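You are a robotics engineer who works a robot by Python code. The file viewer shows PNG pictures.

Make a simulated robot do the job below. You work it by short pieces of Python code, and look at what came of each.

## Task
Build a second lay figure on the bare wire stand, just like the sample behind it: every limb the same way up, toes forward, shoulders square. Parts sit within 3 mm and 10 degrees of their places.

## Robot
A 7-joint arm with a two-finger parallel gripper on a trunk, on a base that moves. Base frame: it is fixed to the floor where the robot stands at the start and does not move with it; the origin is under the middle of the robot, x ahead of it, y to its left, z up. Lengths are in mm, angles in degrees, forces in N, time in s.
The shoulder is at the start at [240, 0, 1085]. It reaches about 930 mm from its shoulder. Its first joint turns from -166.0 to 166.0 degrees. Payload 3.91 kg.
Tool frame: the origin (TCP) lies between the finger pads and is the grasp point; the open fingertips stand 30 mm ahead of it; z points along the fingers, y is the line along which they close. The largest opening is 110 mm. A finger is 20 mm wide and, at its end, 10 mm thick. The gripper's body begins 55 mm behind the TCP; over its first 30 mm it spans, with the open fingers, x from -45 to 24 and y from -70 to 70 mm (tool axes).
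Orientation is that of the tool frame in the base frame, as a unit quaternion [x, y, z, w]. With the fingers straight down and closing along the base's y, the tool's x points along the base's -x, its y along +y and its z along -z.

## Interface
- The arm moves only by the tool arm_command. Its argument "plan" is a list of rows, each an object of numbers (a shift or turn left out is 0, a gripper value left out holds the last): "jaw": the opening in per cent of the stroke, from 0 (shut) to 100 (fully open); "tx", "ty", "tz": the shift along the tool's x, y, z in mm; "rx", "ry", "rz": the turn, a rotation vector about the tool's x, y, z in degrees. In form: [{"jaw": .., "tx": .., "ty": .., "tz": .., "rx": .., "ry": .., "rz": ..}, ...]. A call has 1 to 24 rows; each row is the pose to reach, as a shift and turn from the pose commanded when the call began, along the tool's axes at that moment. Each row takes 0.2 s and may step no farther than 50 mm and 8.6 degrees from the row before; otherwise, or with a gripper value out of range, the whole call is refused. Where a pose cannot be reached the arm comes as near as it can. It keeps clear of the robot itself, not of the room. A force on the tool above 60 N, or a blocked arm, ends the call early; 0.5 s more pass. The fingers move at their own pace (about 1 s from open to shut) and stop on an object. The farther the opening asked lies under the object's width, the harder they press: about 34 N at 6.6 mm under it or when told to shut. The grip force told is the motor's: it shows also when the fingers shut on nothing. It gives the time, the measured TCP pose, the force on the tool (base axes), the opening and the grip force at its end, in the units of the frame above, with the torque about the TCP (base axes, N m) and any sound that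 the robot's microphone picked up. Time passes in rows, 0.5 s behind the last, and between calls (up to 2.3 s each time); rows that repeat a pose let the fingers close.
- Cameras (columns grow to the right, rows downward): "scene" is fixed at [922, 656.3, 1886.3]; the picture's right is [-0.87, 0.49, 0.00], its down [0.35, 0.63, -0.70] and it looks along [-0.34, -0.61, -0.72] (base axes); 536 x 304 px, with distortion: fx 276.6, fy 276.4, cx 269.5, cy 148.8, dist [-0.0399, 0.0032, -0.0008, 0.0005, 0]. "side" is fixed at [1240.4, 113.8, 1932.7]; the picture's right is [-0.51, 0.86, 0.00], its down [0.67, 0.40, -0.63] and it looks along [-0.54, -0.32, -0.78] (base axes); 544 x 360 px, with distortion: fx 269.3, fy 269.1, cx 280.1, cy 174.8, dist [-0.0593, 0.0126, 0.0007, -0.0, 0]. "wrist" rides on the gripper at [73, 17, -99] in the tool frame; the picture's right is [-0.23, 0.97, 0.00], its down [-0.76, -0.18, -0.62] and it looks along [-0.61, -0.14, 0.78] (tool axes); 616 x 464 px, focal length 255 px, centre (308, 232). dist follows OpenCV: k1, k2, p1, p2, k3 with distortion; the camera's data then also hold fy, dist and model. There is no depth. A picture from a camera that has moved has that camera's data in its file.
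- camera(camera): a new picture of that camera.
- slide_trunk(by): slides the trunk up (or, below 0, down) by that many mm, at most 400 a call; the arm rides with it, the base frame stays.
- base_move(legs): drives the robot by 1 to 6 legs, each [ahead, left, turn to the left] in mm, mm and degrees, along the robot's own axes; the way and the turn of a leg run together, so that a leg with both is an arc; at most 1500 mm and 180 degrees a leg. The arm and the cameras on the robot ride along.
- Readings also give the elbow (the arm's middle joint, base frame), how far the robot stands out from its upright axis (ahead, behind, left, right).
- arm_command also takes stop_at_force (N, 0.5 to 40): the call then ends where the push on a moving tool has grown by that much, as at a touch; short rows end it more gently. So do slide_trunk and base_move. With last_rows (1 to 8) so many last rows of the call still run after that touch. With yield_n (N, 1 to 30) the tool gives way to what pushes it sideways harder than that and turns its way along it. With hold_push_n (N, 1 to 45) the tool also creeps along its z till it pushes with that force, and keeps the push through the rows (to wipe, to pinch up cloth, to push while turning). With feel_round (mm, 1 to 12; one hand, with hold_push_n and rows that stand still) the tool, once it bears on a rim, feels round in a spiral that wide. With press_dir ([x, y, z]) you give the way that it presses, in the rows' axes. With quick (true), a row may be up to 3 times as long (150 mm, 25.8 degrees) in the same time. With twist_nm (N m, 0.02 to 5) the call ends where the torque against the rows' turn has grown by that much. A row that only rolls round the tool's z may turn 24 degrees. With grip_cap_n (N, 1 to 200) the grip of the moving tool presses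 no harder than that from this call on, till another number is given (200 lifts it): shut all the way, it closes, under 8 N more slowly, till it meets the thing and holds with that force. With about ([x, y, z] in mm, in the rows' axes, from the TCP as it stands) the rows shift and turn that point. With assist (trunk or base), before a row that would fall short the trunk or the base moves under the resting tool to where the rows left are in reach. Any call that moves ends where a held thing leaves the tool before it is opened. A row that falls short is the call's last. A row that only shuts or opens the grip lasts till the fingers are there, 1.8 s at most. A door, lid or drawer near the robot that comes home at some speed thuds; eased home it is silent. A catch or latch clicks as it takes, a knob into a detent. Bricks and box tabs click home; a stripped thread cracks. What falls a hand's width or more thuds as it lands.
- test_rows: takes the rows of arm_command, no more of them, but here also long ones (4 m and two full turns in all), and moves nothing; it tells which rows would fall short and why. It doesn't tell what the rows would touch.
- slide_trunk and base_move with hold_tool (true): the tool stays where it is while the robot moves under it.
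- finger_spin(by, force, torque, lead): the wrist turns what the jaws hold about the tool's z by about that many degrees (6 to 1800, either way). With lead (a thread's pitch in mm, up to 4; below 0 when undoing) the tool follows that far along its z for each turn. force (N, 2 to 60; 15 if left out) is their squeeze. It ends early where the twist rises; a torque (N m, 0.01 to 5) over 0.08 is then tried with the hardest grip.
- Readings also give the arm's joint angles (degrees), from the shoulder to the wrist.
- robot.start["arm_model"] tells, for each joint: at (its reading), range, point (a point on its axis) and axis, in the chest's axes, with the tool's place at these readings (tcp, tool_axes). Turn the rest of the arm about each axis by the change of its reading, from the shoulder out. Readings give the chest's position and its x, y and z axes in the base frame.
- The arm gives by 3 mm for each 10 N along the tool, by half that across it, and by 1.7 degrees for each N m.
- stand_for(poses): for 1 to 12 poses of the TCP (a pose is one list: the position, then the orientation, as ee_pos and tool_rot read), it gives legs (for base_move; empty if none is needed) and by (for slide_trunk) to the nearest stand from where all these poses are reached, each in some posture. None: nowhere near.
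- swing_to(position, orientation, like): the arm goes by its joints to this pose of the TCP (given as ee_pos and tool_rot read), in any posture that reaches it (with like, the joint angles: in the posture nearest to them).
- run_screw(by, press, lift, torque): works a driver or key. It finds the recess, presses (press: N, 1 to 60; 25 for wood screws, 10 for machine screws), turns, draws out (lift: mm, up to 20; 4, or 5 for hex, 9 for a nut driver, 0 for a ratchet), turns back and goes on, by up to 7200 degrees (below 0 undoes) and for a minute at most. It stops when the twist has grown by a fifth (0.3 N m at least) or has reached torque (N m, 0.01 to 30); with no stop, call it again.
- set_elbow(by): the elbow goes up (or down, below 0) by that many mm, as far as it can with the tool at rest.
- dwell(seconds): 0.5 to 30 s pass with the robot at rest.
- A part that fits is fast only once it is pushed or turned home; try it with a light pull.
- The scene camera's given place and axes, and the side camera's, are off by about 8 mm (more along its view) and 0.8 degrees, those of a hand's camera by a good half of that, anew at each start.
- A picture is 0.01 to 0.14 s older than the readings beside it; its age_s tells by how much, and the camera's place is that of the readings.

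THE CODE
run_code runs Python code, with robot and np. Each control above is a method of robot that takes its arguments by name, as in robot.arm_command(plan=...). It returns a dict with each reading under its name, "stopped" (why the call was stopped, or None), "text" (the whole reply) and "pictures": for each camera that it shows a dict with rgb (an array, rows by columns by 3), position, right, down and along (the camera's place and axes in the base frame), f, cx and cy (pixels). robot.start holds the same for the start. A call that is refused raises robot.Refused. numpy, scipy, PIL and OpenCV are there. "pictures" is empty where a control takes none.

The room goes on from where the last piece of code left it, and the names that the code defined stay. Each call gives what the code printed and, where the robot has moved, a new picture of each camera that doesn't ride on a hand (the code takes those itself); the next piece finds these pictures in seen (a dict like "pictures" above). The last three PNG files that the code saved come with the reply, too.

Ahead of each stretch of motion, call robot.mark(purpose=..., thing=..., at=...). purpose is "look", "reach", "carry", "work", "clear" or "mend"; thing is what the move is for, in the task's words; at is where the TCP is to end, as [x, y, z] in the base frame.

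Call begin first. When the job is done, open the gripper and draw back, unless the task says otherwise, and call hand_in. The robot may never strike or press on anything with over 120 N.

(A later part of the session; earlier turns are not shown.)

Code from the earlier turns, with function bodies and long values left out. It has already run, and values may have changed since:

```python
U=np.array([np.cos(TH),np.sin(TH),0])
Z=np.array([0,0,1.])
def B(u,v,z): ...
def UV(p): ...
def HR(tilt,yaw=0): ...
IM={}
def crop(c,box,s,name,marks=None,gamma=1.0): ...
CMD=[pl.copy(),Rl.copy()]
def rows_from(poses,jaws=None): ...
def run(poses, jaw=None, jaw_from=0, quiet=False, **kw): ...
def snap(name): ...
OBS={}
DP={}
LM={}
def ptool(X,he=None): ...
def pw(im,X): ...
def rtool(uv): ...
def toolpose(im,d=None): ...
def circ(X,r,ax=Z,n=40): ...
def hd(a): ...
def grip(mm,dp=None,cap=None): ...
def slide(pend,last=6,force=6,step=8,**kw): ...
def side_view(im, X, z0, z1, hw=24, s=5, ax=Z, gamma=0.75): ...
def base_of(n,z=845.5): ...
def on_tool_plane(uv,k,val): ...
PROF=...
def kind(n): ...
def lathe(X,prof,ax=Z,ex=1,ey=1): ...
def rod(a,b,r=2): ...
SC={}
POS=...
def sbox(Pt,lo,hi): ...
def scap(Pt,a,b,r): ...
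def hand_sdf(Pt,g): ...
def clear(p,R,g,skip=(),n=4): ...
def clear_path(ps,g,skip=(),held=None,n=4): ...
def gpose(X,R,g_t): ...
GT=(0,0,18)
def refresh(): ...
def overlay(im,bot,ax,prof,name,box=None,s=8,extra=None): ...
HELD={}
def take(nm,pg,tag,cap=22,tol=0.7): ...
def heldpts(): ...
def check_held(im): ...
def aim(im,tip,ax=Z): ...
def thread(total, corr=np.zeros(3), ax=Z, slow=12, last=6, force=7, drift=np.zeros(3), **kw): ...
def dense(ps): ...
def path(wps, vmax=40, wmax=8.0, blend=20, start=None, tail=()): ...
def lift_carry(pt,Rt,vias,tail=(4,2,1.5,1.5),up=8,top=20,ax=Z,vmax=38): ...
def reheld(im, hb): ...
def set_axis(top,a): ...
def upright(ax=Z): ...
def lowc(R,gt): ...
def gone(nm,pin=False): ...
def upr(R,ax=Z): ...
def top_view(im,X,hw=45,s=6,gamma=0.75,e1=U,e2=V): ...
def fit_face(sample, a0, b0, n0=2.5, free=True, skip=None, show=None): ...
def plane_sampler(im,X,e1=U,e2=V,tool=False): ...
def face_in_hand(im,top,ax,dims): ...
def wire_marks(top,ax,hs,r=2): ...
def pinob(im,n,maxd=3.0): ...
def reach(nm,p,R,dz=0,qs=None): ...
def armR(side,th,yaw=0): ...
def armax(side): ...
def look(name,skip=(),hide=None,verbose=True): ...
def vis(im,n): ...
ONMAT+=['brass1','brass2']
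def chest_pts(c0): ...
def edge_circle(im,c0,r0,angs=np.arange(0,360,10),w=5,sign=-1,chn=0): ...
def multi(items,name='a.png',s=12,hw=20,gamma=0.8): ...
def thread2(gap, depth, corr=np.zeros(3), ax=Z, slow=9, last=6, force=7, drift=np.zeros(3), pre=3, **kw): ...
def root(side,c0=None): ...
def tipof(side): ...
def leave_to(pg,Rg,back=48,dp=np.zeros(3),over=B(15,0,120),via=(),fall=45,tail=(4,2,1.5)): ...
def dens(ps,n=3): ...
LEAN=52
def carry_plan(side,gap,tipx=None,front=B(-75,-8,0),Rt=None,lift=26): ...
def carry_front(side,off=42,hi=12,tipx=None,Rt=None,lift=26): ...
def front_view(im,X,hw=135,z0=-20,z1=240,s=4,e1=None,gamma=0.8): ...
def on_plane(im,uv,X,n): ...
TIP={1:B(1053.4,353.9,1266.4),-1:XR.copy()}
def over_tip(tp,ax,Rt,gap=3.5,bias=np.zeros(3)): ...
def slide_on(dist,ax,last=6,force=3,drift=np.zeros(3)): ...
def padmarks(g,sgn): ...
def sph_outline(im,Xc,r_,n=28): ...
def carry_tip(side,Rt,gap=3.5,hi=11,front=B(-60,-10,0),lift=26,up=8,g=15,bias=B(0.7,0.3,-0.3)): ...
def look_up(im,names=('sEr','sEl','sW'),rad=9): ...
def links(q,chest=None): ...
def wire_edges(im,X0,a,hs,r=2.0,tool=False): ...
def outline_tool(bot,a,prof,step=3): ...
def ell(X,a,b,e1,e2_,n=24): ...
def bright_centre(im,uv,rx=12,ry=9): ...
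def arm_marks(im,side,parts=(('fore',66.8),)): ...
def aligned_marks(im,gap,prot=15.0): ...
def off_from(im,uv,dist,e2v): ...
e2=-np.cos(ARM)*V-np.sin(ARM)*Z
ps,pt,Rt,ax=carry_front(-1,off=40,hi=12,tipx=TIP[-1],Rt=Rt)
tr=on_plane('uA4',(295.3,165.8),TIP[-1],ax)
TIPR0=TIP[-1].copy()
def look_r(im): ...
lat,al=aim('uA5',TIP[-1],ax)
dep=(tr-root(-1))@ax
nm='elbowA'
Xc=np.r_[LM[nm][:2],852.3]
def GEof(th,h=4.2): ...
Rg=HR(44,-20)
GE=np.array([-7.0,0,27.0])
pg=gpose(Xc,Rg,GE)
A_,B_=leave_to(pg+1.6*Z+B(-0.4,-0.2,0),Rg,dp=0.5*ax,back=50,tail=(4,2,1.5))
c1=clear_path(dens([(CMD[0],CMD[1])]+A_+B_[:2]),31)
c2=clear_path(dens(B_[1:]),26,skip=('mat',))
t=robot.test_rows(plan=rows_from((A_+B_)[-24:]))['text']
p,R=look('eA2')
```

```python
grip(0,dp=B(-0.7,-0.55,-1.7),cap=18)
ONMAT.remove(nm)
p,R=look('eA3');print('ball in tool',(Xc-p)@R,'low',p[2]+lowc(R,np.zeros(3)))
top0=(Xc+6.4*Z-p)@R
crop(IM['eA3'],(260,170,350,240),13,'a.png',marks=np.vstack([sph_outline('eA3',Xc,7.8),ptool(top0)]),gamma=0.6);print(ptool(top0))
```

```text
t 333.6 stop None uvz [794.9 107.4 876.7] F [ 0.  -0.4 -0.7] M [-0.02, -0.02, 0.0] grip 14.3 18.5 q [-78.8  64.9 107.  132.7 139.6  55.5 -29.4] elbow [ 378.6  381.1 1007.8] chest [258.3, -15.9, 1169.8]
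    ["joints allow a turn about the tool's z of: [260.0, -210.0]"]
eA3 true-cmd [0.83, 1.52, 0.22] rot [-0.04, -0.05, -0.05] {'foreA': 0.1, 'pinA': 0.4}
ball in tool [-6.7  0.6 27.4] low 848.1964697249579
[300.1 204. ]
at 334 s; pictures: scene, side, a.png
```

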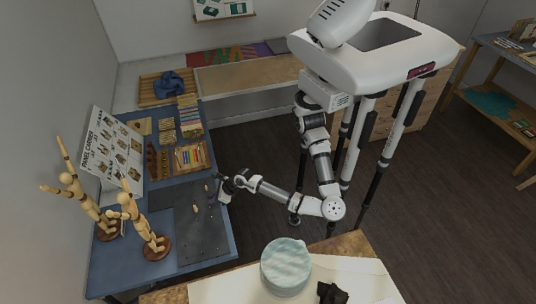

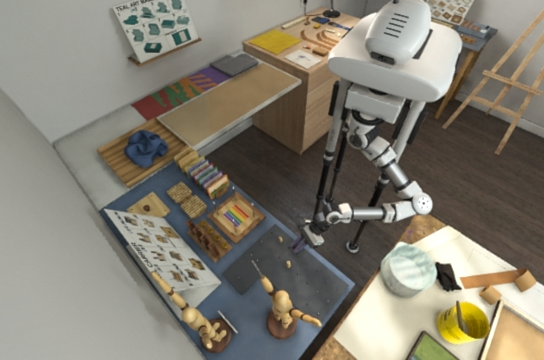

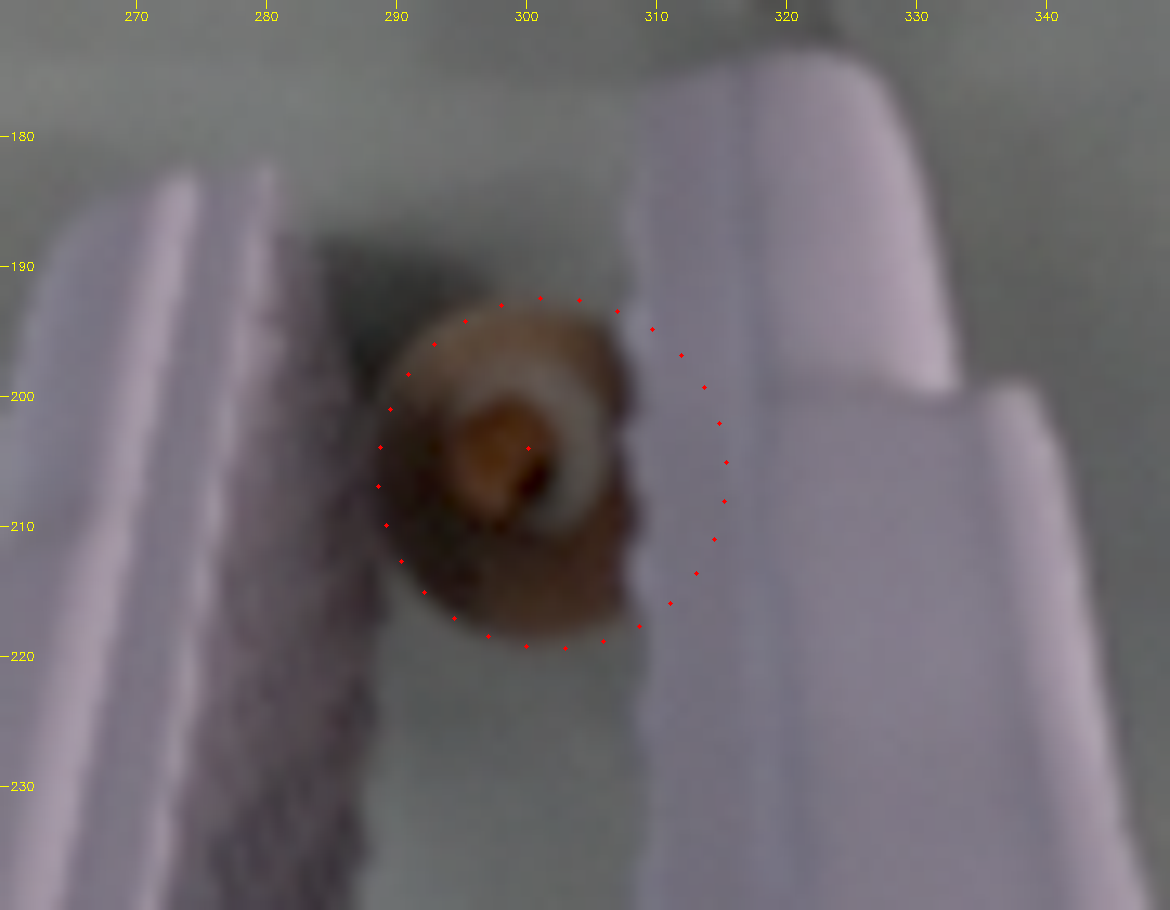

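```python
axt=R.T@Z;cen=np.array([-6.7,-0.1,27.4])
HELD.clear();HELD.update(nm=nm,ax=axt,top=cen+6.4*axt,bot=cen-6.4*axt,H=12.8,uv=np.array([298.9,204.1]),r=5.5)
gone(nm)
Rt=upr(armR(-1,44,0),armax(-1))
ps,pt,Rt,ax=carry_front(-1,off=19,hi=8,tipx=(TIP[-1]+TIPR0)/2,Rt=Rt)
robot.mark(purpose='carry',thing='right elbow ball onto its wire',at=(root(-1)+54*ax-Rt@HELD['bot']).round(0).tolist())
r=run(ps)
look_r('eA4')
crop(IM['eA4'],(0,0,616,330),2,'b.png',gamma=0.8,marks=pw('eA4',np.array([LM[n] for n in ('sEl2','sSl2','myEl','pinP1','pinP2','pinC')])))
multi([('eA4',(300,192),np.vstack([pw('eA4',np.array([TIP[-1],TIPR0])),ptool(HELD['top'])]))],s=18,hw=26,gamma=0.7)
```

```text
20 [(9.5, 'pin1', 'finger', 0), (11.4, 'pin2', 'finger', 0), (16.5, 'chestF', 'held', 57), (35.5, 'handA', 'finger', 0)] tip px [300.  181.6]
every row is in reach
t 337.9 stop None uvz [1021.1  133.8 1300.6] F [ 0.4  0.9 -0.1] M [0.02, 0.0, -0.01] grip 14.3 17.9 q [-33.2 110.6  72.9  83.2 117.   86.8 -25.7] elbow [ 610.   273.2 1304.9] chest [258.4, -15.9, 1169.8]
    ["joints allow a turn about the tool's z of: [200.0, -170.0]"]
   meas-cmd [ 1.7  2.  -0.4] [0.08, -0.0, -0.15]
eA4 true-cmd [0.71, 1.23, -0.14] rot [-0.07, 0.05, -0.09] {'sEl2': 0.0, 'sSl2': 0.3, 'myEl': 0.2, 'pinP1': 0.1, 'pinP2': 0.1, 'pinC': 0.2}
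at 338 s; pictures: scene, side, b.png, a.png
```

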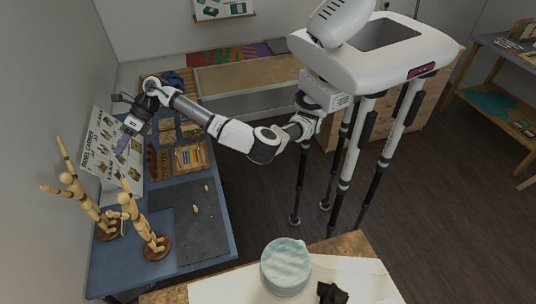

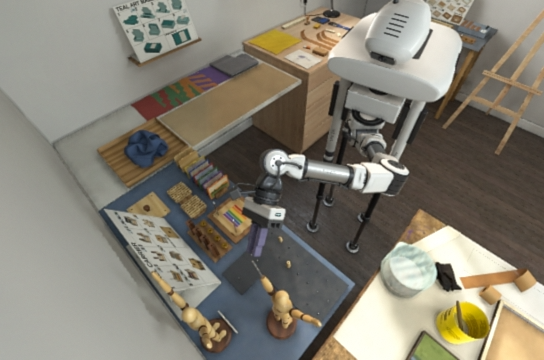

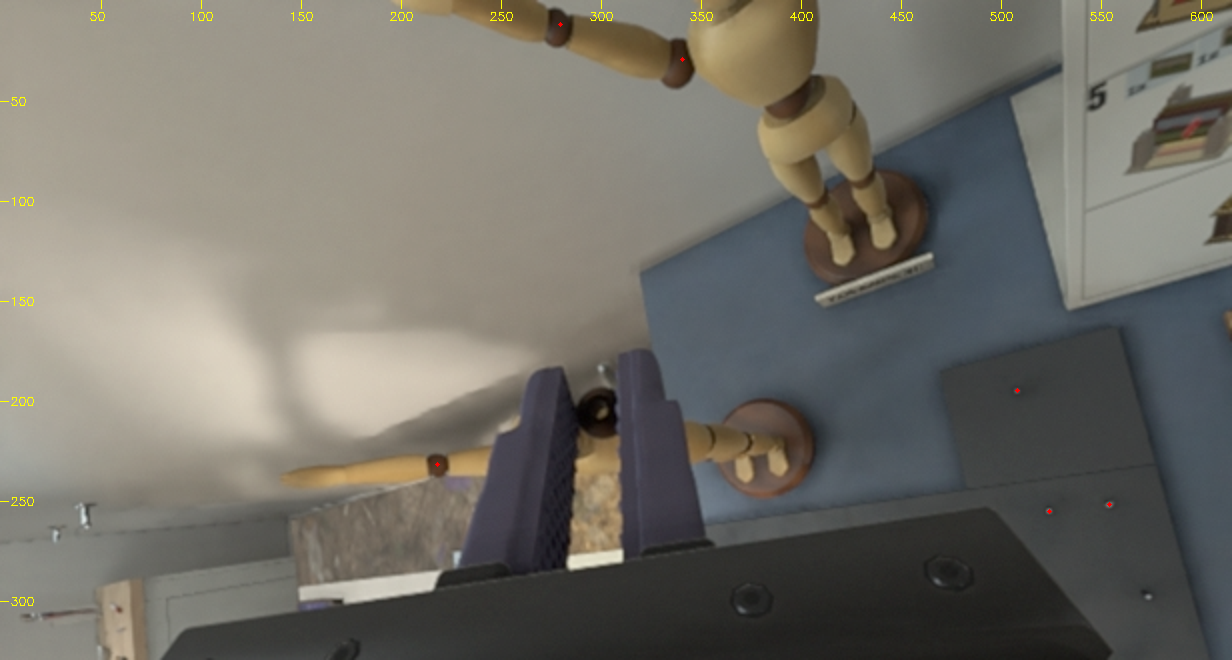

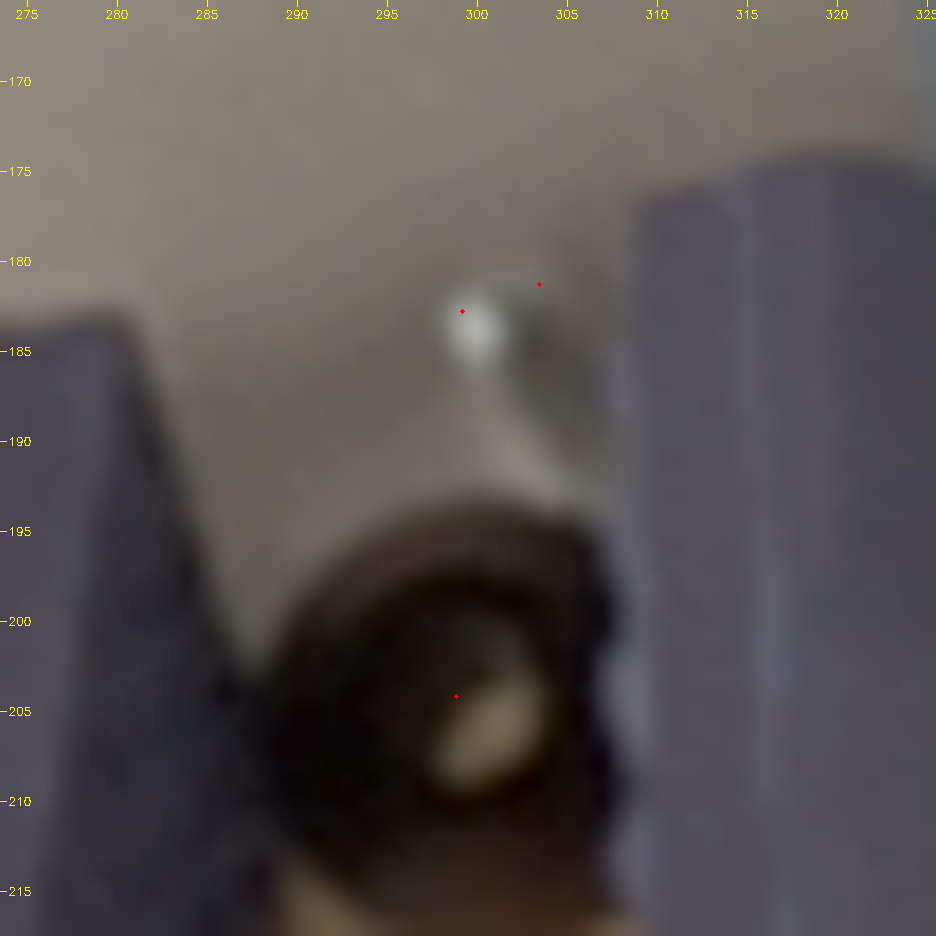

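```python
tr2=on_plane('eA4',(300.9,182.9),TIP[-1],ax);print(UV(tr2),(tr2-TIP[-1])@U,(tr2-TIP[-1])@e2);TIP[-1]=tr2
pt=tr2+3.5*ax-Rt@HELD['bot']-B(0.7,0.3,-0.3)
ps=path([(pt+B(-1,0,0)+7*ax,Rt,12),(pt,Rt,5)],blend=6,tail=(1.5,1.5))
print([UV(p+R@HELD['bot']-tr2).round(1).tolist() for p,R in ps])
r=run(ps)
look_r('eA5')
lat,al=aim('eA5',TIP[-1],ax);print('e2',lat@e2)
multi([('eA5',(301,207),None),('eA5',(301,207),np.vstack([pw('eA5',circ(TIP[-1]-2*ax,2,ax,12)),ptool(circ(HELD['top'],2.25,HELD['ax'],16))]))],s=18,hw=17,gamma=0.6)
```

```text
[1052.2  150.4 1267. ] -0.2905275854361526 1.083571005934876
[[-13.9, -4.4, 7.6], [-5.7, -4.9, 8.9], [-1.4, -4.3, 7.9], [-1.1, -3.3, 6.0], [-0.9, -2.6, 4.7], [-0.7, -1.9, 3.4]]
t 339.4 stop None uvz [1038.3  134.2 1296.5] F [-0.2  0.9  0.9] M [-0.03, 0.02, 0.01] grip 14.3 18.3 q [-31.  110.2  74.3  79.3 117.8  85.2 -24.2] elbow [ 621.6  263.8 1303.1] chest [258.4, -15.9, 1169.8]
    ["joints allow a turn about the tool's z of: [200.0, -170.0]"]
   meas-cmd [ 1.   0.2 -1. ] [-0.02, 0.02, -0.2]
eA5 true-cmd [1.3, 0.41, -0.5] rot [-0.01, -0.03, -0.11] {'sEl2': 0.1, 'sSl2': 0.1, 'myEl': 0.1, 'pinP1': 0.1, 'pinP2': 0.2, 'pinC': 0.6}
tip - bottom: lateral [-0.64, 0.01, 0.01] along -3.3 axis [-0.1, -46.9, 88.3]
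e2 -0.016642791470269522
at 339 s; pictures: scene, side, a.png
```

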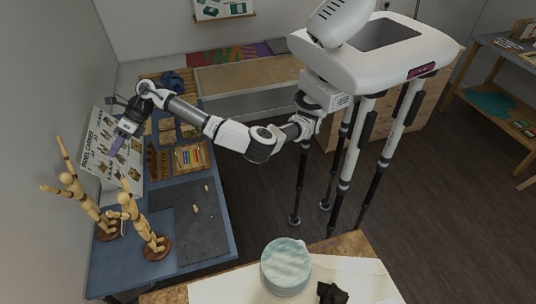

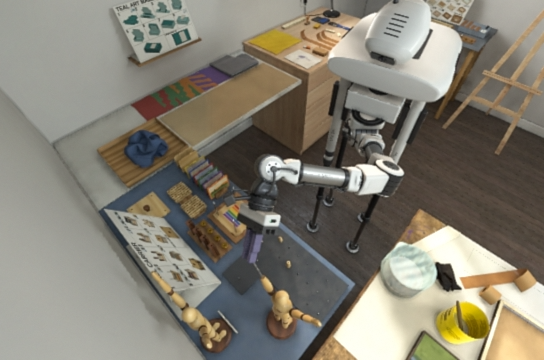

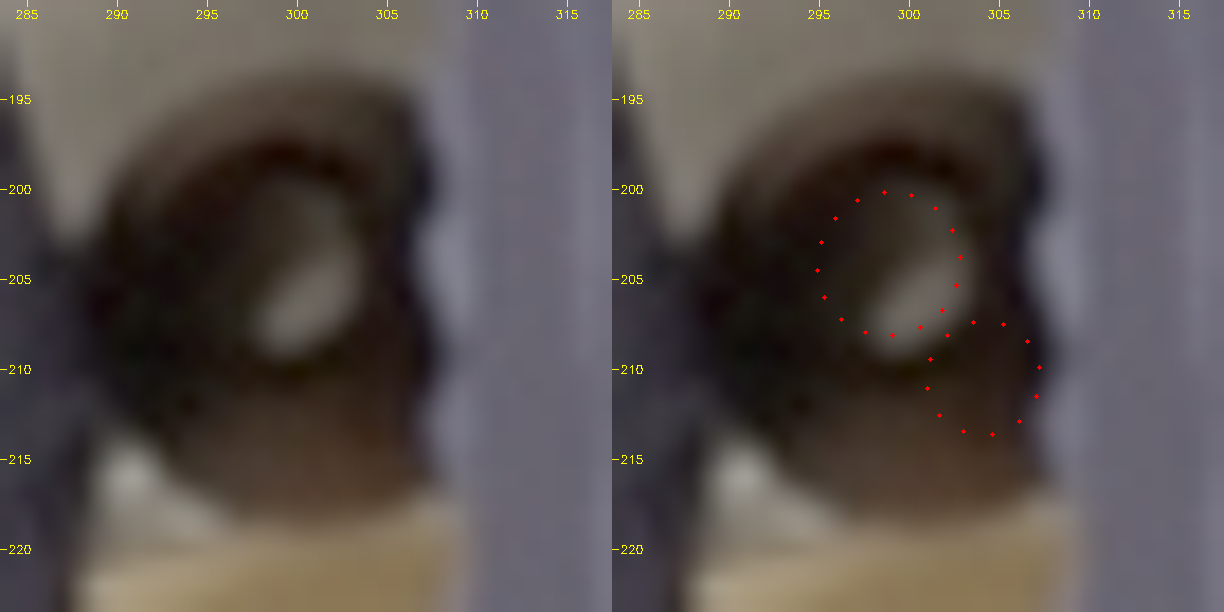

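```python
r=thread2(-al,71.4,corr=0.6*lat,ax=ax,force=2.8,pre=-al,slow=10.5,last=4.5,drift=0.6*e2)
snap('eA6')
crop(IM['eA6'],(0,0,616,330),2,'b.png',gamma=0.7,marks=pw('eA6',np.array([TIP[-1]])))
crop(IM['eA6'],(240,140,360,260),9,'a.png',gamma=0.6)
```

```text
t 344.2 stop None uvz [1037.4  167.5 1229.8] F [-0.2  0.2 -0.5] M [-0.02, -0.02, 0.05] grip 14.3 17.9 q [-36.7 104.8  77.3  86.1 121.4  80.8 -26.9] elbow [ 604.4  299.4 1268.4] chest [258.3, -15.9, 1169.8]
    ["joints allow a turn about the tool's z of: [200.0, -170.0]"]
   meas-cmd [ 0.6 -0.9 -1.5] [-0.04, -0.08, -0.22]
bottom at [1051.1  183.  1204.2]
at 344 s; pictures: scene, side, b.png, a.png
```

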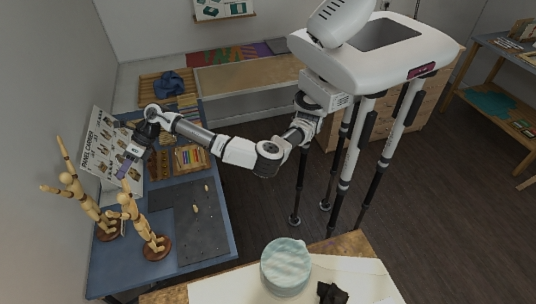

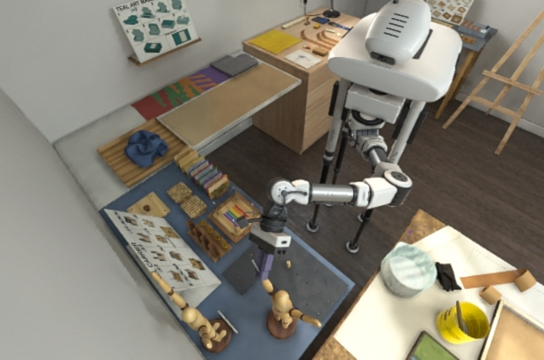

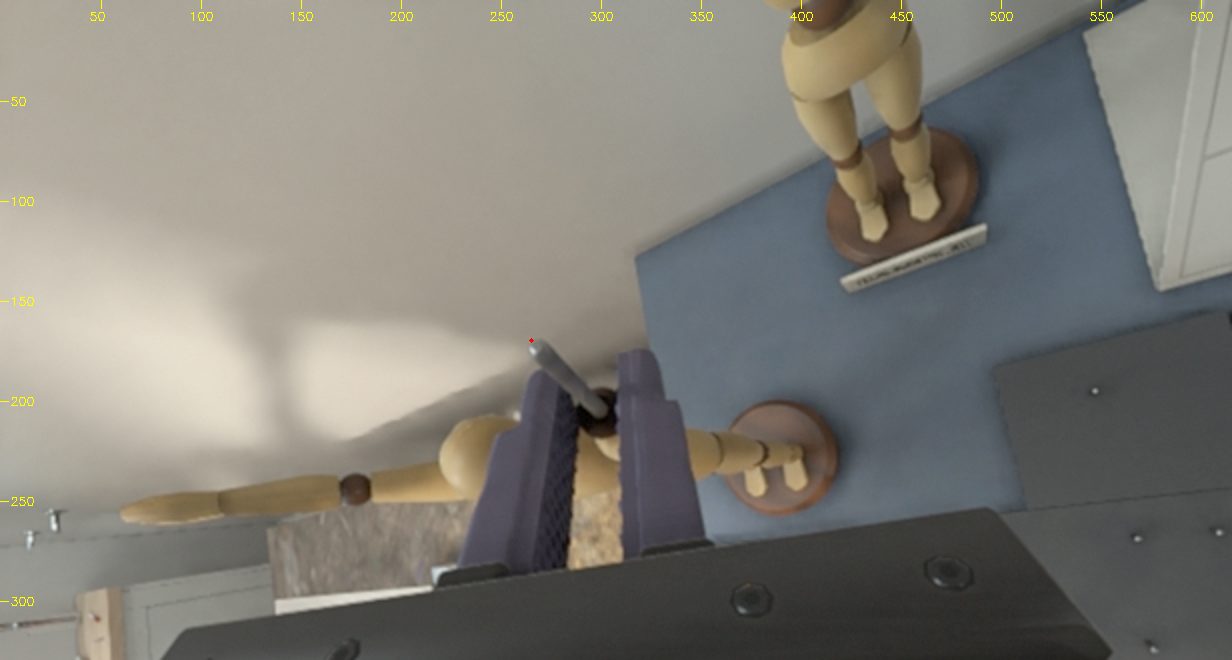

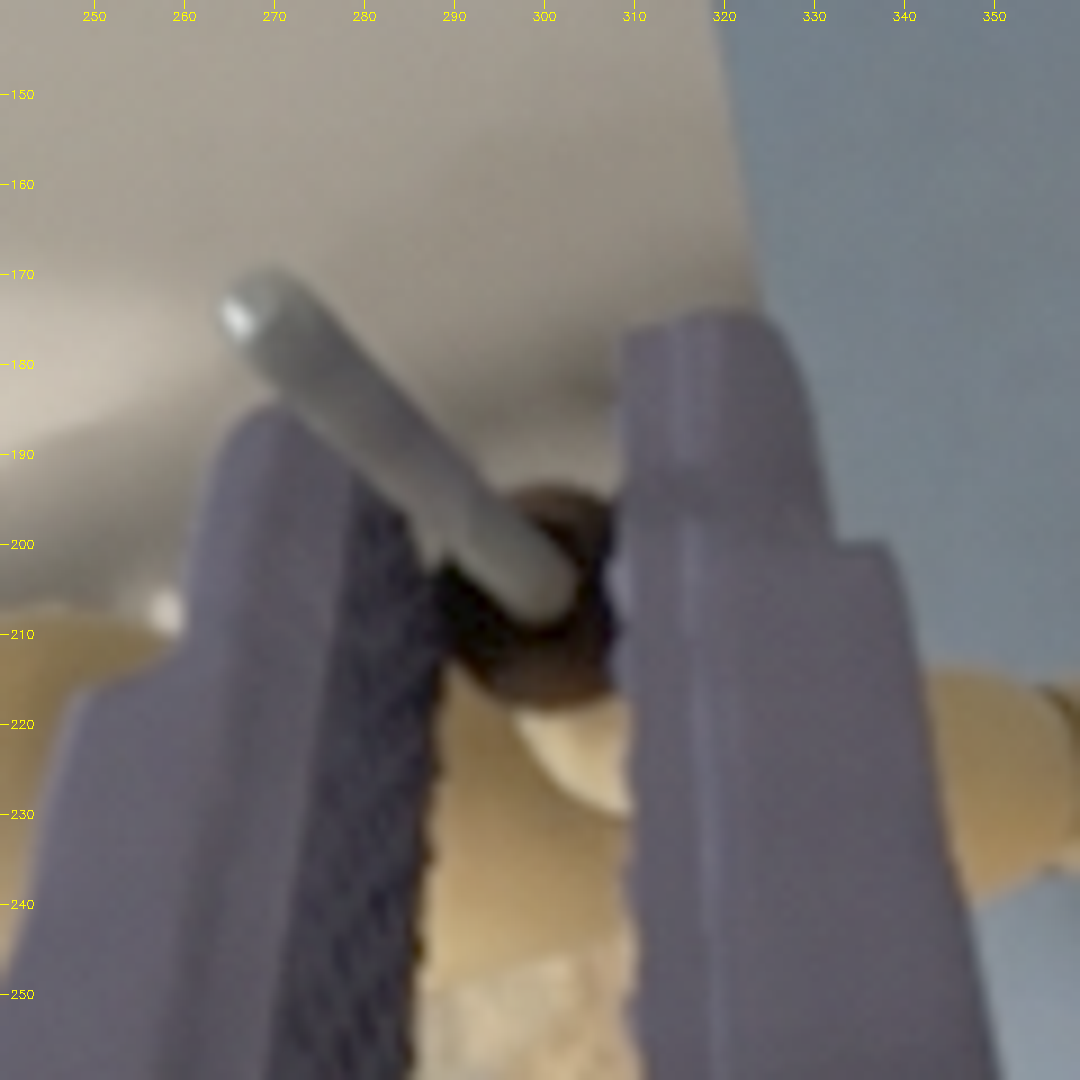

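```python
SC['elbowR']=lathe(root(-1)+54*armax(-1)-1.0*e2-1.2*U,PROF['elbow'],armax(-1))
nm='foreA';Rg=HR(LEAN,-14);pg=gpose(POS[nm]+19.3*Z,Rg,GT)
qn=np.array([-60,72.3,104.8,123.3,150,53.5,-56.1]);q=reach('g',pg,Rg,75)
A_,B_=leave_to(pg+B(-0.5,-0.4,0.4),Rg,dp=0*ax,back=45)
c1=clear_path(dens([(CMD[0],CMD[1])]+A_+B_[:2]),25);c2=clear_path(dens(B_[1:]),32,skip=('mat',));print(c1,c2,len(A_+B_))
t=robot.test_rows(plan=rows_from((A_+B_)[-24:]))['text'];print(t)
assert t.startswith('every') and c2[0][0]>4 and c1[0][0]>2
robot.mark(purpose='clear',thing='right elbow ball',at=A_[-1][0].round(0).tolist())
grip(25)
r=run(A_,quiet=True)
robot.mark(purpose='reach',thing='right forearm',at=pg.round(0).tolist())
r=run(B_,jaw=32,jaw_from=2)
assert not r['stopped']
take(nm,pg,'oA')
top,a=reheld('oA3',12)
multi([('oA3',(297,203),outline_tool(HELD['bot'],HELD['ax'],PROF['fore'])),('oA3',(297,203),outline_tool(top-a*43,a,PROF['fore']))],s=10,hw=32,gamma=0.6)
```

```text
g 75 [-70.  76. 109. 122. 150.  41. -50.] err 0.0 elbow [ 435.6  399.2 1062.9] d 409
[(5.3, 'elbowR', 'finger', 0), (6.3, 'upperR', 'finger', 0), (9.3, 'chestF', 'finger', 0), (37.2, 'headF', 'finger', 0)] [(6.6, 'foreA', 'finger', 33), (17.7, 'pin_head', 'finger', 42), (19.7, 'pin_sA', 'finger', 42), (26.8, 'pin3', 'body', 42)] 20
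every row is in reach
t 345.0 stop None uvz [1037.3  167.7 1229.7] F [-0.1 -0.1  0.6] M [0.01, -0.02, -0.01] grip 25.2 0.1 q [-36.8 104.8  77.3  86.1 121.4  80.8 -26.9] elbow [ 604.4  299.4 1268.4] chest [258.3, -15.9, 1169.8]
    ['mean force: [0.15, -0.28, 0.31]', "joints allow a turn about the tool's z of: [200.0, -170.0]"]
t 349.8 stop None uvz [869.2 134.  876.4] F [ 0.8  0.4 -0.1] M [0.0, 0.0, 0.0] grip 32.3 0.1 q [-73.9  61.4 103.1 121.9 146.   48.  -32.4] elbow [412.5 370.9 992.6] chest [259.3, -14.7, 1169.3]
    ["joints allow a turn about the tool's z of: [250.0, -190.0]"]
   meas-cmd [ 1.2 -0.3  0.1] [-0.11, 0.0, -0.12]
oA2 true-cmd [0.71, 0.36, 0.11] rot [-0.1, -0.03, -0.11] {'foreA': 0.2, 'pin_tB': 0.3, 'pinP1': 0.1, 'pinP2': 0.1}
err [-0.2  0.  -0.5] across 0.03
t 351.1 stop None uvz [869.2 134.  876.3] F [ 0.2 -0.1 -0.2] M [0.0, 0.0, 0.03] grip 15.9 19.9 q [-73.9  61.4 103.1 121.9 146.   48.  -32.4] elbow [412.5 370.9 992.6] chest [259.3, -14.7, 1169.3]
    ['mean force: [-0.17, -0.13, -0.23]', "joints allow a turn about the tool's z of: [250.0, -190.0]"]
oA3 true-cmd [0.88, 0.37, -0.14] rot [-0.05, 0.01, -0.11] {'pin_tB': 0.1, 'pinP1': 0.3, 'pinP2': 0.1}
top before [18.56, 0.06, 3.05] after [18.89, -0.13, 3.46] bottom [-15.0, -0.17, 29.93]
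held bore moved px [0.0, 0.0]
top [18.89, -0.13, 3.46] lean deg [0.59, -0.07, 0.77]
at 351 s; pictures: scene, side, a.png
```

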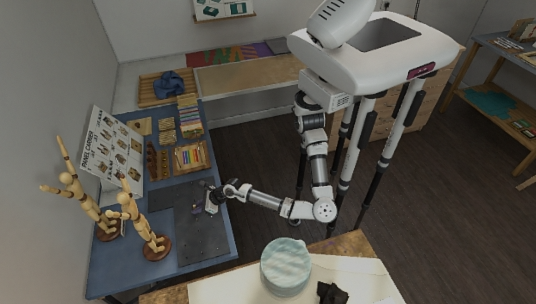

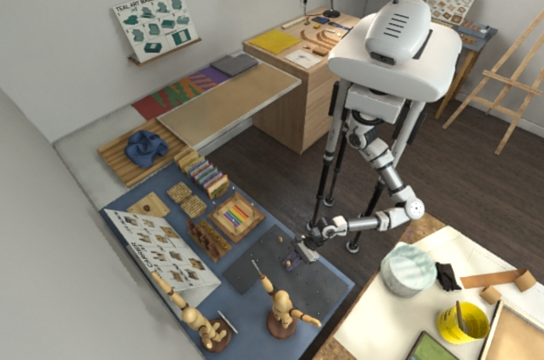

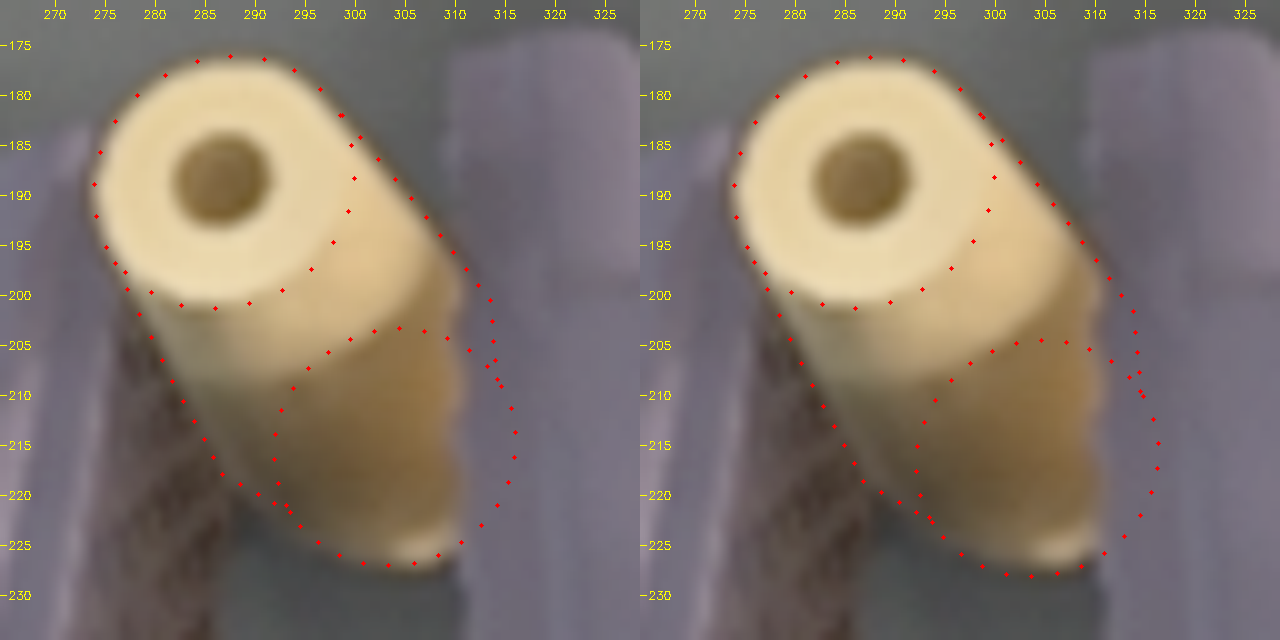

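```python
a_=(HELD['ax']+a)/2;set_axis(HELD['top'],a_/np.linalg.norm(a_));print(HELD['bot'])
gone(nm,True)
Rt=upr(armR(-1,LEAN,0),armax(-1))
ps,pt,Rt,ax=carry_front(-1,off=35,hi=9,tipx=TIP[-1]-1.0*U+0.7*e2,Rt=Rt)
robot.mark(purpose='carry',thing='right forearm onto its wire',at=(root(-1)+67*ax-Rt@HELD['bot']).round(0).tolist())
r=run(ps)
look_r('oA4');check_held('oA4')
crop(IM['oA4'],(0,0,616,330),2,'b.png',gamma=0.8,marks=pw('oA4',np.array([LM[n] for n in ('sEl2','sSl2','myEl','pinP1','pinP2','pinC')])))
multi([('oA4',(302,182),np.vstack([pw('oA4',np.array([TIP[-1],TIPR0]))]))],s=18,hw=26,gamma=0.8)
```

```text
[-15.2  -0.1  29.6]
19 [(23.7, 'pin_head', 'finger', 0), (25.1, 'pin_sA', 'finger', 0), (29.6, 'pin3', 'body', 0), (29.7, 'chestF', 'held', 54)] tip px [299.5 170.6]
every row is in reach
t 355.2 stop None uvz [1004.3  130.6 1300.4] F [-0.2  0.3 -1.1] M [0.01, -0.01, -0.03] grip 15.9 20.0 q [-38.8 107.1  69.6  93.7 123.1  82.9 -29.4] elbow [ 597.7  305.3 1287.8] chest [259.3, -14.7, 1169.6]
    ["joints allow a turn about the tool's z of: [200.0, -170.0]"]
   meas-cmd [ 2.4 -0.7 -0.7] [-0.05, -0.04, 0.17]
oA4 true-cmd [1.69, 0.12, 0.07] rot [-0.09, -0.07, 0.1] {'sEl2': 0.2, 'sSl2': 0.6, 'myEl': 0.3, 'pinP1': 0.1, 'pinP2': 0.4, 'pinC': 0.4}
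held bore moved px [0.11, 1.01]
at 355 s; pictures: scene, side, b.png, a.png
```

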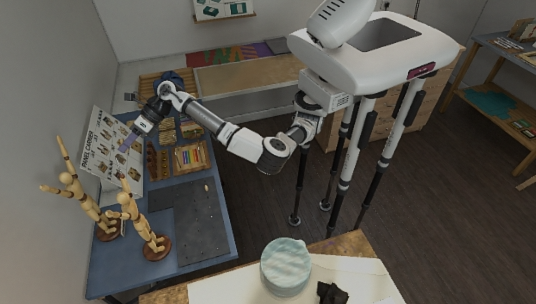

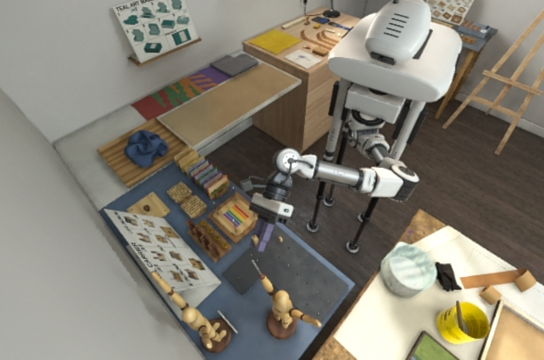

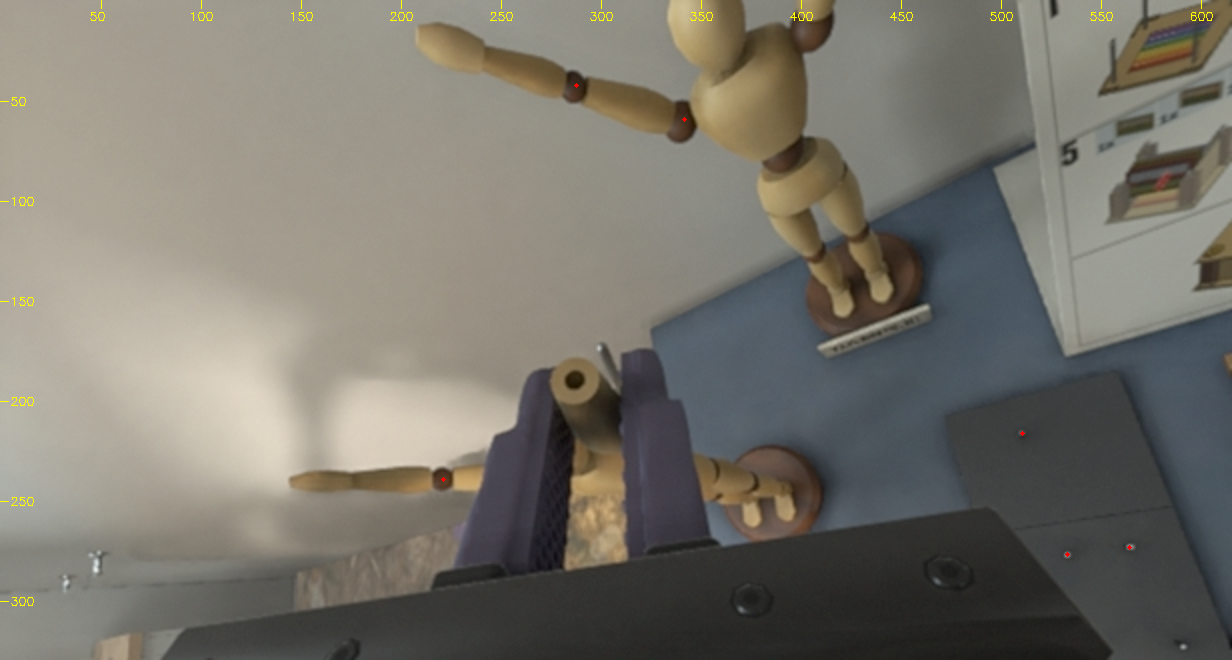

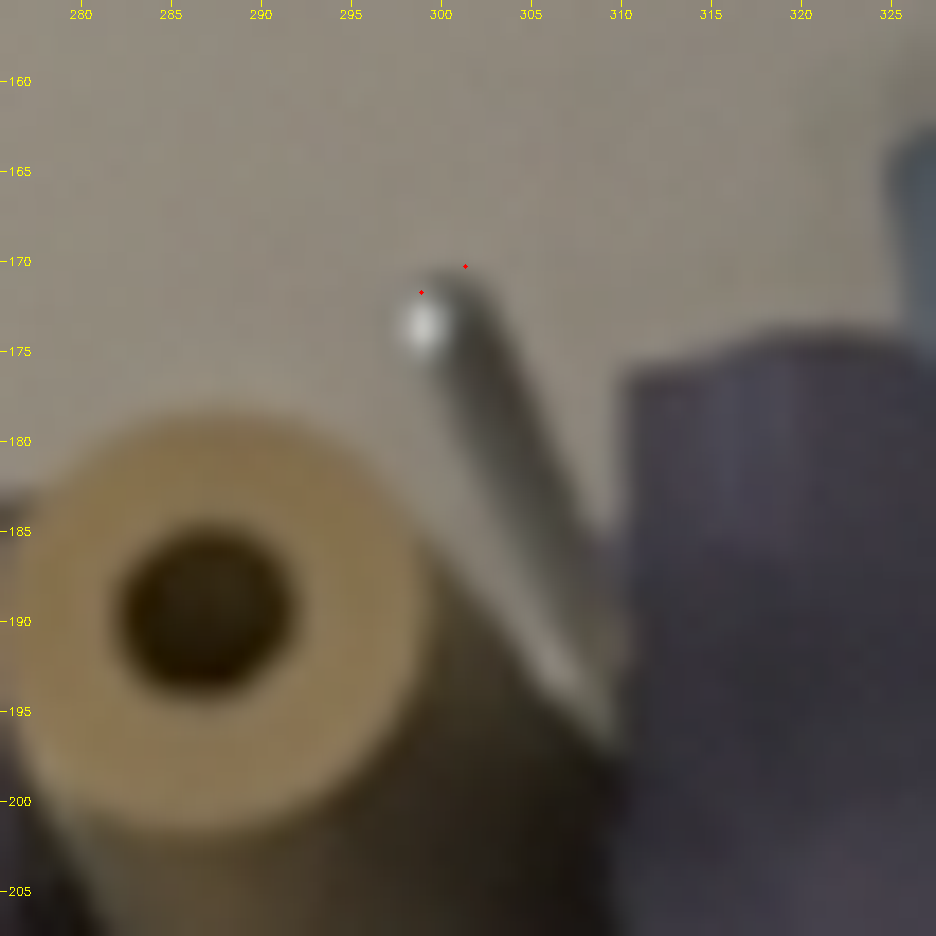

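```python
b=check_held('oA4');o,d=rtool(b);top=o+d*((HELD['top']-o)@HELD['ax'])/(d@HELD['ax'])
bul=HELD['top']-HELD['ax']*31;a_=(top-bul)/np.linalg.norm(top-bul);set_axis(top,a_);print(HELD['bot'],a_)
tr2=on_plane('oA4',(300.0,172.8),TIP[-1],ax);print(UV(tr2),(tr2-TIP[-1])@U,(tr2-TIP[-1])@e2);TIP[-1]=tr2
Rt=upr(Rt,ax)
pt=tr2+3.5*ax-Rt@HELD['bot']-B(1.1,0.2,-0.3)
ps=path([(pt+B(-1,0,0)+8*ax,Rt,16),(pt,Rt,5)],blend=8,tail=(1.5,1.5))
print([UV(p+R@HELD['bot']-tr2).round(1).tolist() for p,R in ps])
r=run(ps)
look_r('oA5');check_held('oA5')
lat,al=aim('oA5',TIP[-1],ax);print('e2',lat@e2)
me=wire_edges('oA5',HELD['bot'],toolpose('oA5')[1].T@ax,np.arange(0,60,6),tool=True)
cb=HELD['bot']-toolpose('oA5')[1].T@ax*(58.6+6.4-al);p,R=toolpose('oA5')
multi([('oA5',(302,222),np.vstack([me,outline_tool(HELD['bot'],HELD['ax'],PROF['fore']),sph_outline('oA5',p+R@cb,7.8)])),('oA5',(302,222),None)],s=12,hw=26,gamma=0.7)
```

```text
held bore moved px [0.11, 1.01]
[-15.1  -0.1  29.8] [ 0.8 -0.  -0.6]
[1051.2  149.8 1266.7] -0.9411795670481663 0.6460218034052888
[[-26.4, -4.6, 8.6], [-10.9, -5.2, 9.8], [-1.9, -4.6, 8.6], [-1.5, -3.2, 6.0], [-1.3, -2.5, 4.7], [-1.1, -1.8, 3.4]]
t 356.6 stop None uvz [1037.6  133.7 1296.2] F [-0.9  0.1  0.3] M [0.01, -0.03, 0.01] grip 15.9 19.7 q [-34.6 107.   72.   86.1 123.7  80.6 -26.6] elbow [ 613.   289.1 1285.3] chest [259.3, -14.6, 1169.7]
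    ["joints allow a turn about the tool's z of: [200.0, -170.0]"]
   meas-cmd [ 1.5  0.1 -0.6] [-0.04, -0.24, 0.11]
oA5 true-cmd [0.72, -0.38, 0.06] rot [-0.03, -0.18, 0.06] {'sEl2': 0.1, 'sSl2': 0.4, 'myEl': 0.8, 'pinP1': 0.4, 'pinP2': 0.1}
held bore moved px [0.01, -0.01]
tip - bottom: lateral [0.31, 0.27, 0.14] along -4.1 axis [-0.2, -47.0, 88.3]
e2 -0.305321008331338
at 357 s; pictures: scene, side, a.png
```

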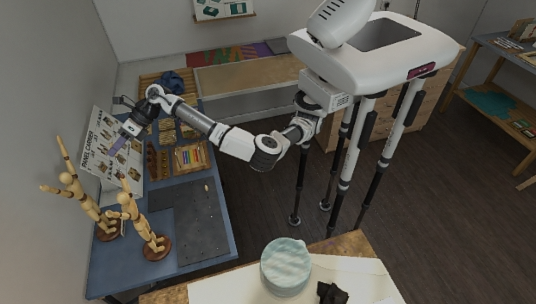

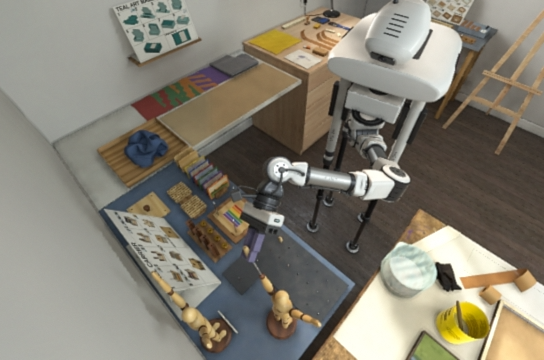

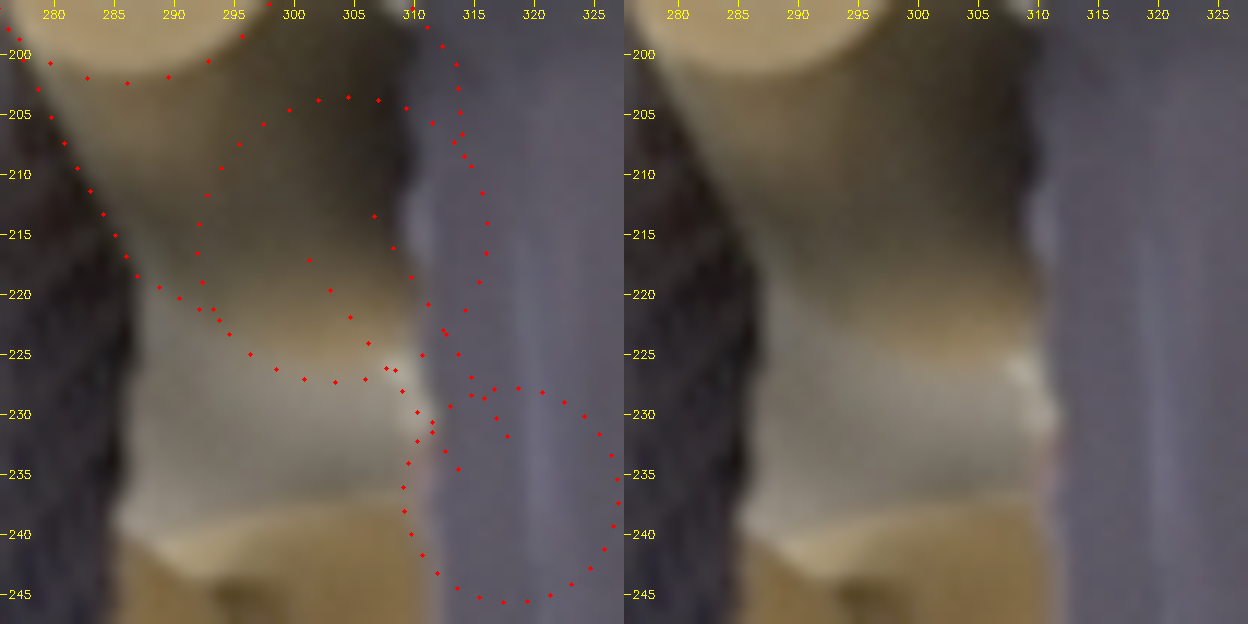

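```python
r=thread2(-al,58.6,corr=0.8*lat-0.1*e2,ax=ax,force=3,pre=-al,slow=10.5,last=4.5,drift=0.5*e2+0.8*U)
snap('oA6')
crop(IM['oA6'],(0,0,616,330),2,'b.png',gamma=0.7,marks=pw('oA6',np.array([TIP[-1]])))
crop(IM['oA6'],(240,140,360,260),9,'a.png',gamma=0.6)
```

```text
t 361.1 stop None uvz [1037.1  162.8 1240.2] F [ 0.2 -0.3  1.9] M [-0.01, 0.02, 0.0] grip 15.9 19.9 q [-39.1 102.2  74.8  91.  127.4  76.8 -28.5] elbow [ 597.1  313.4 1254.5] chest [259.1, -14.8, 1169.7]
    ["joints allow a turn about the tool's z of: [210.0, -170.0]"]
   meas-cmd [-0.1 -0.1 -1.2] [-0.02, -0.29, 0.09]
bottom at [1051.2  177.3 1214.6]
at 361 s; pictures: scene, side, b.png, a.png
```

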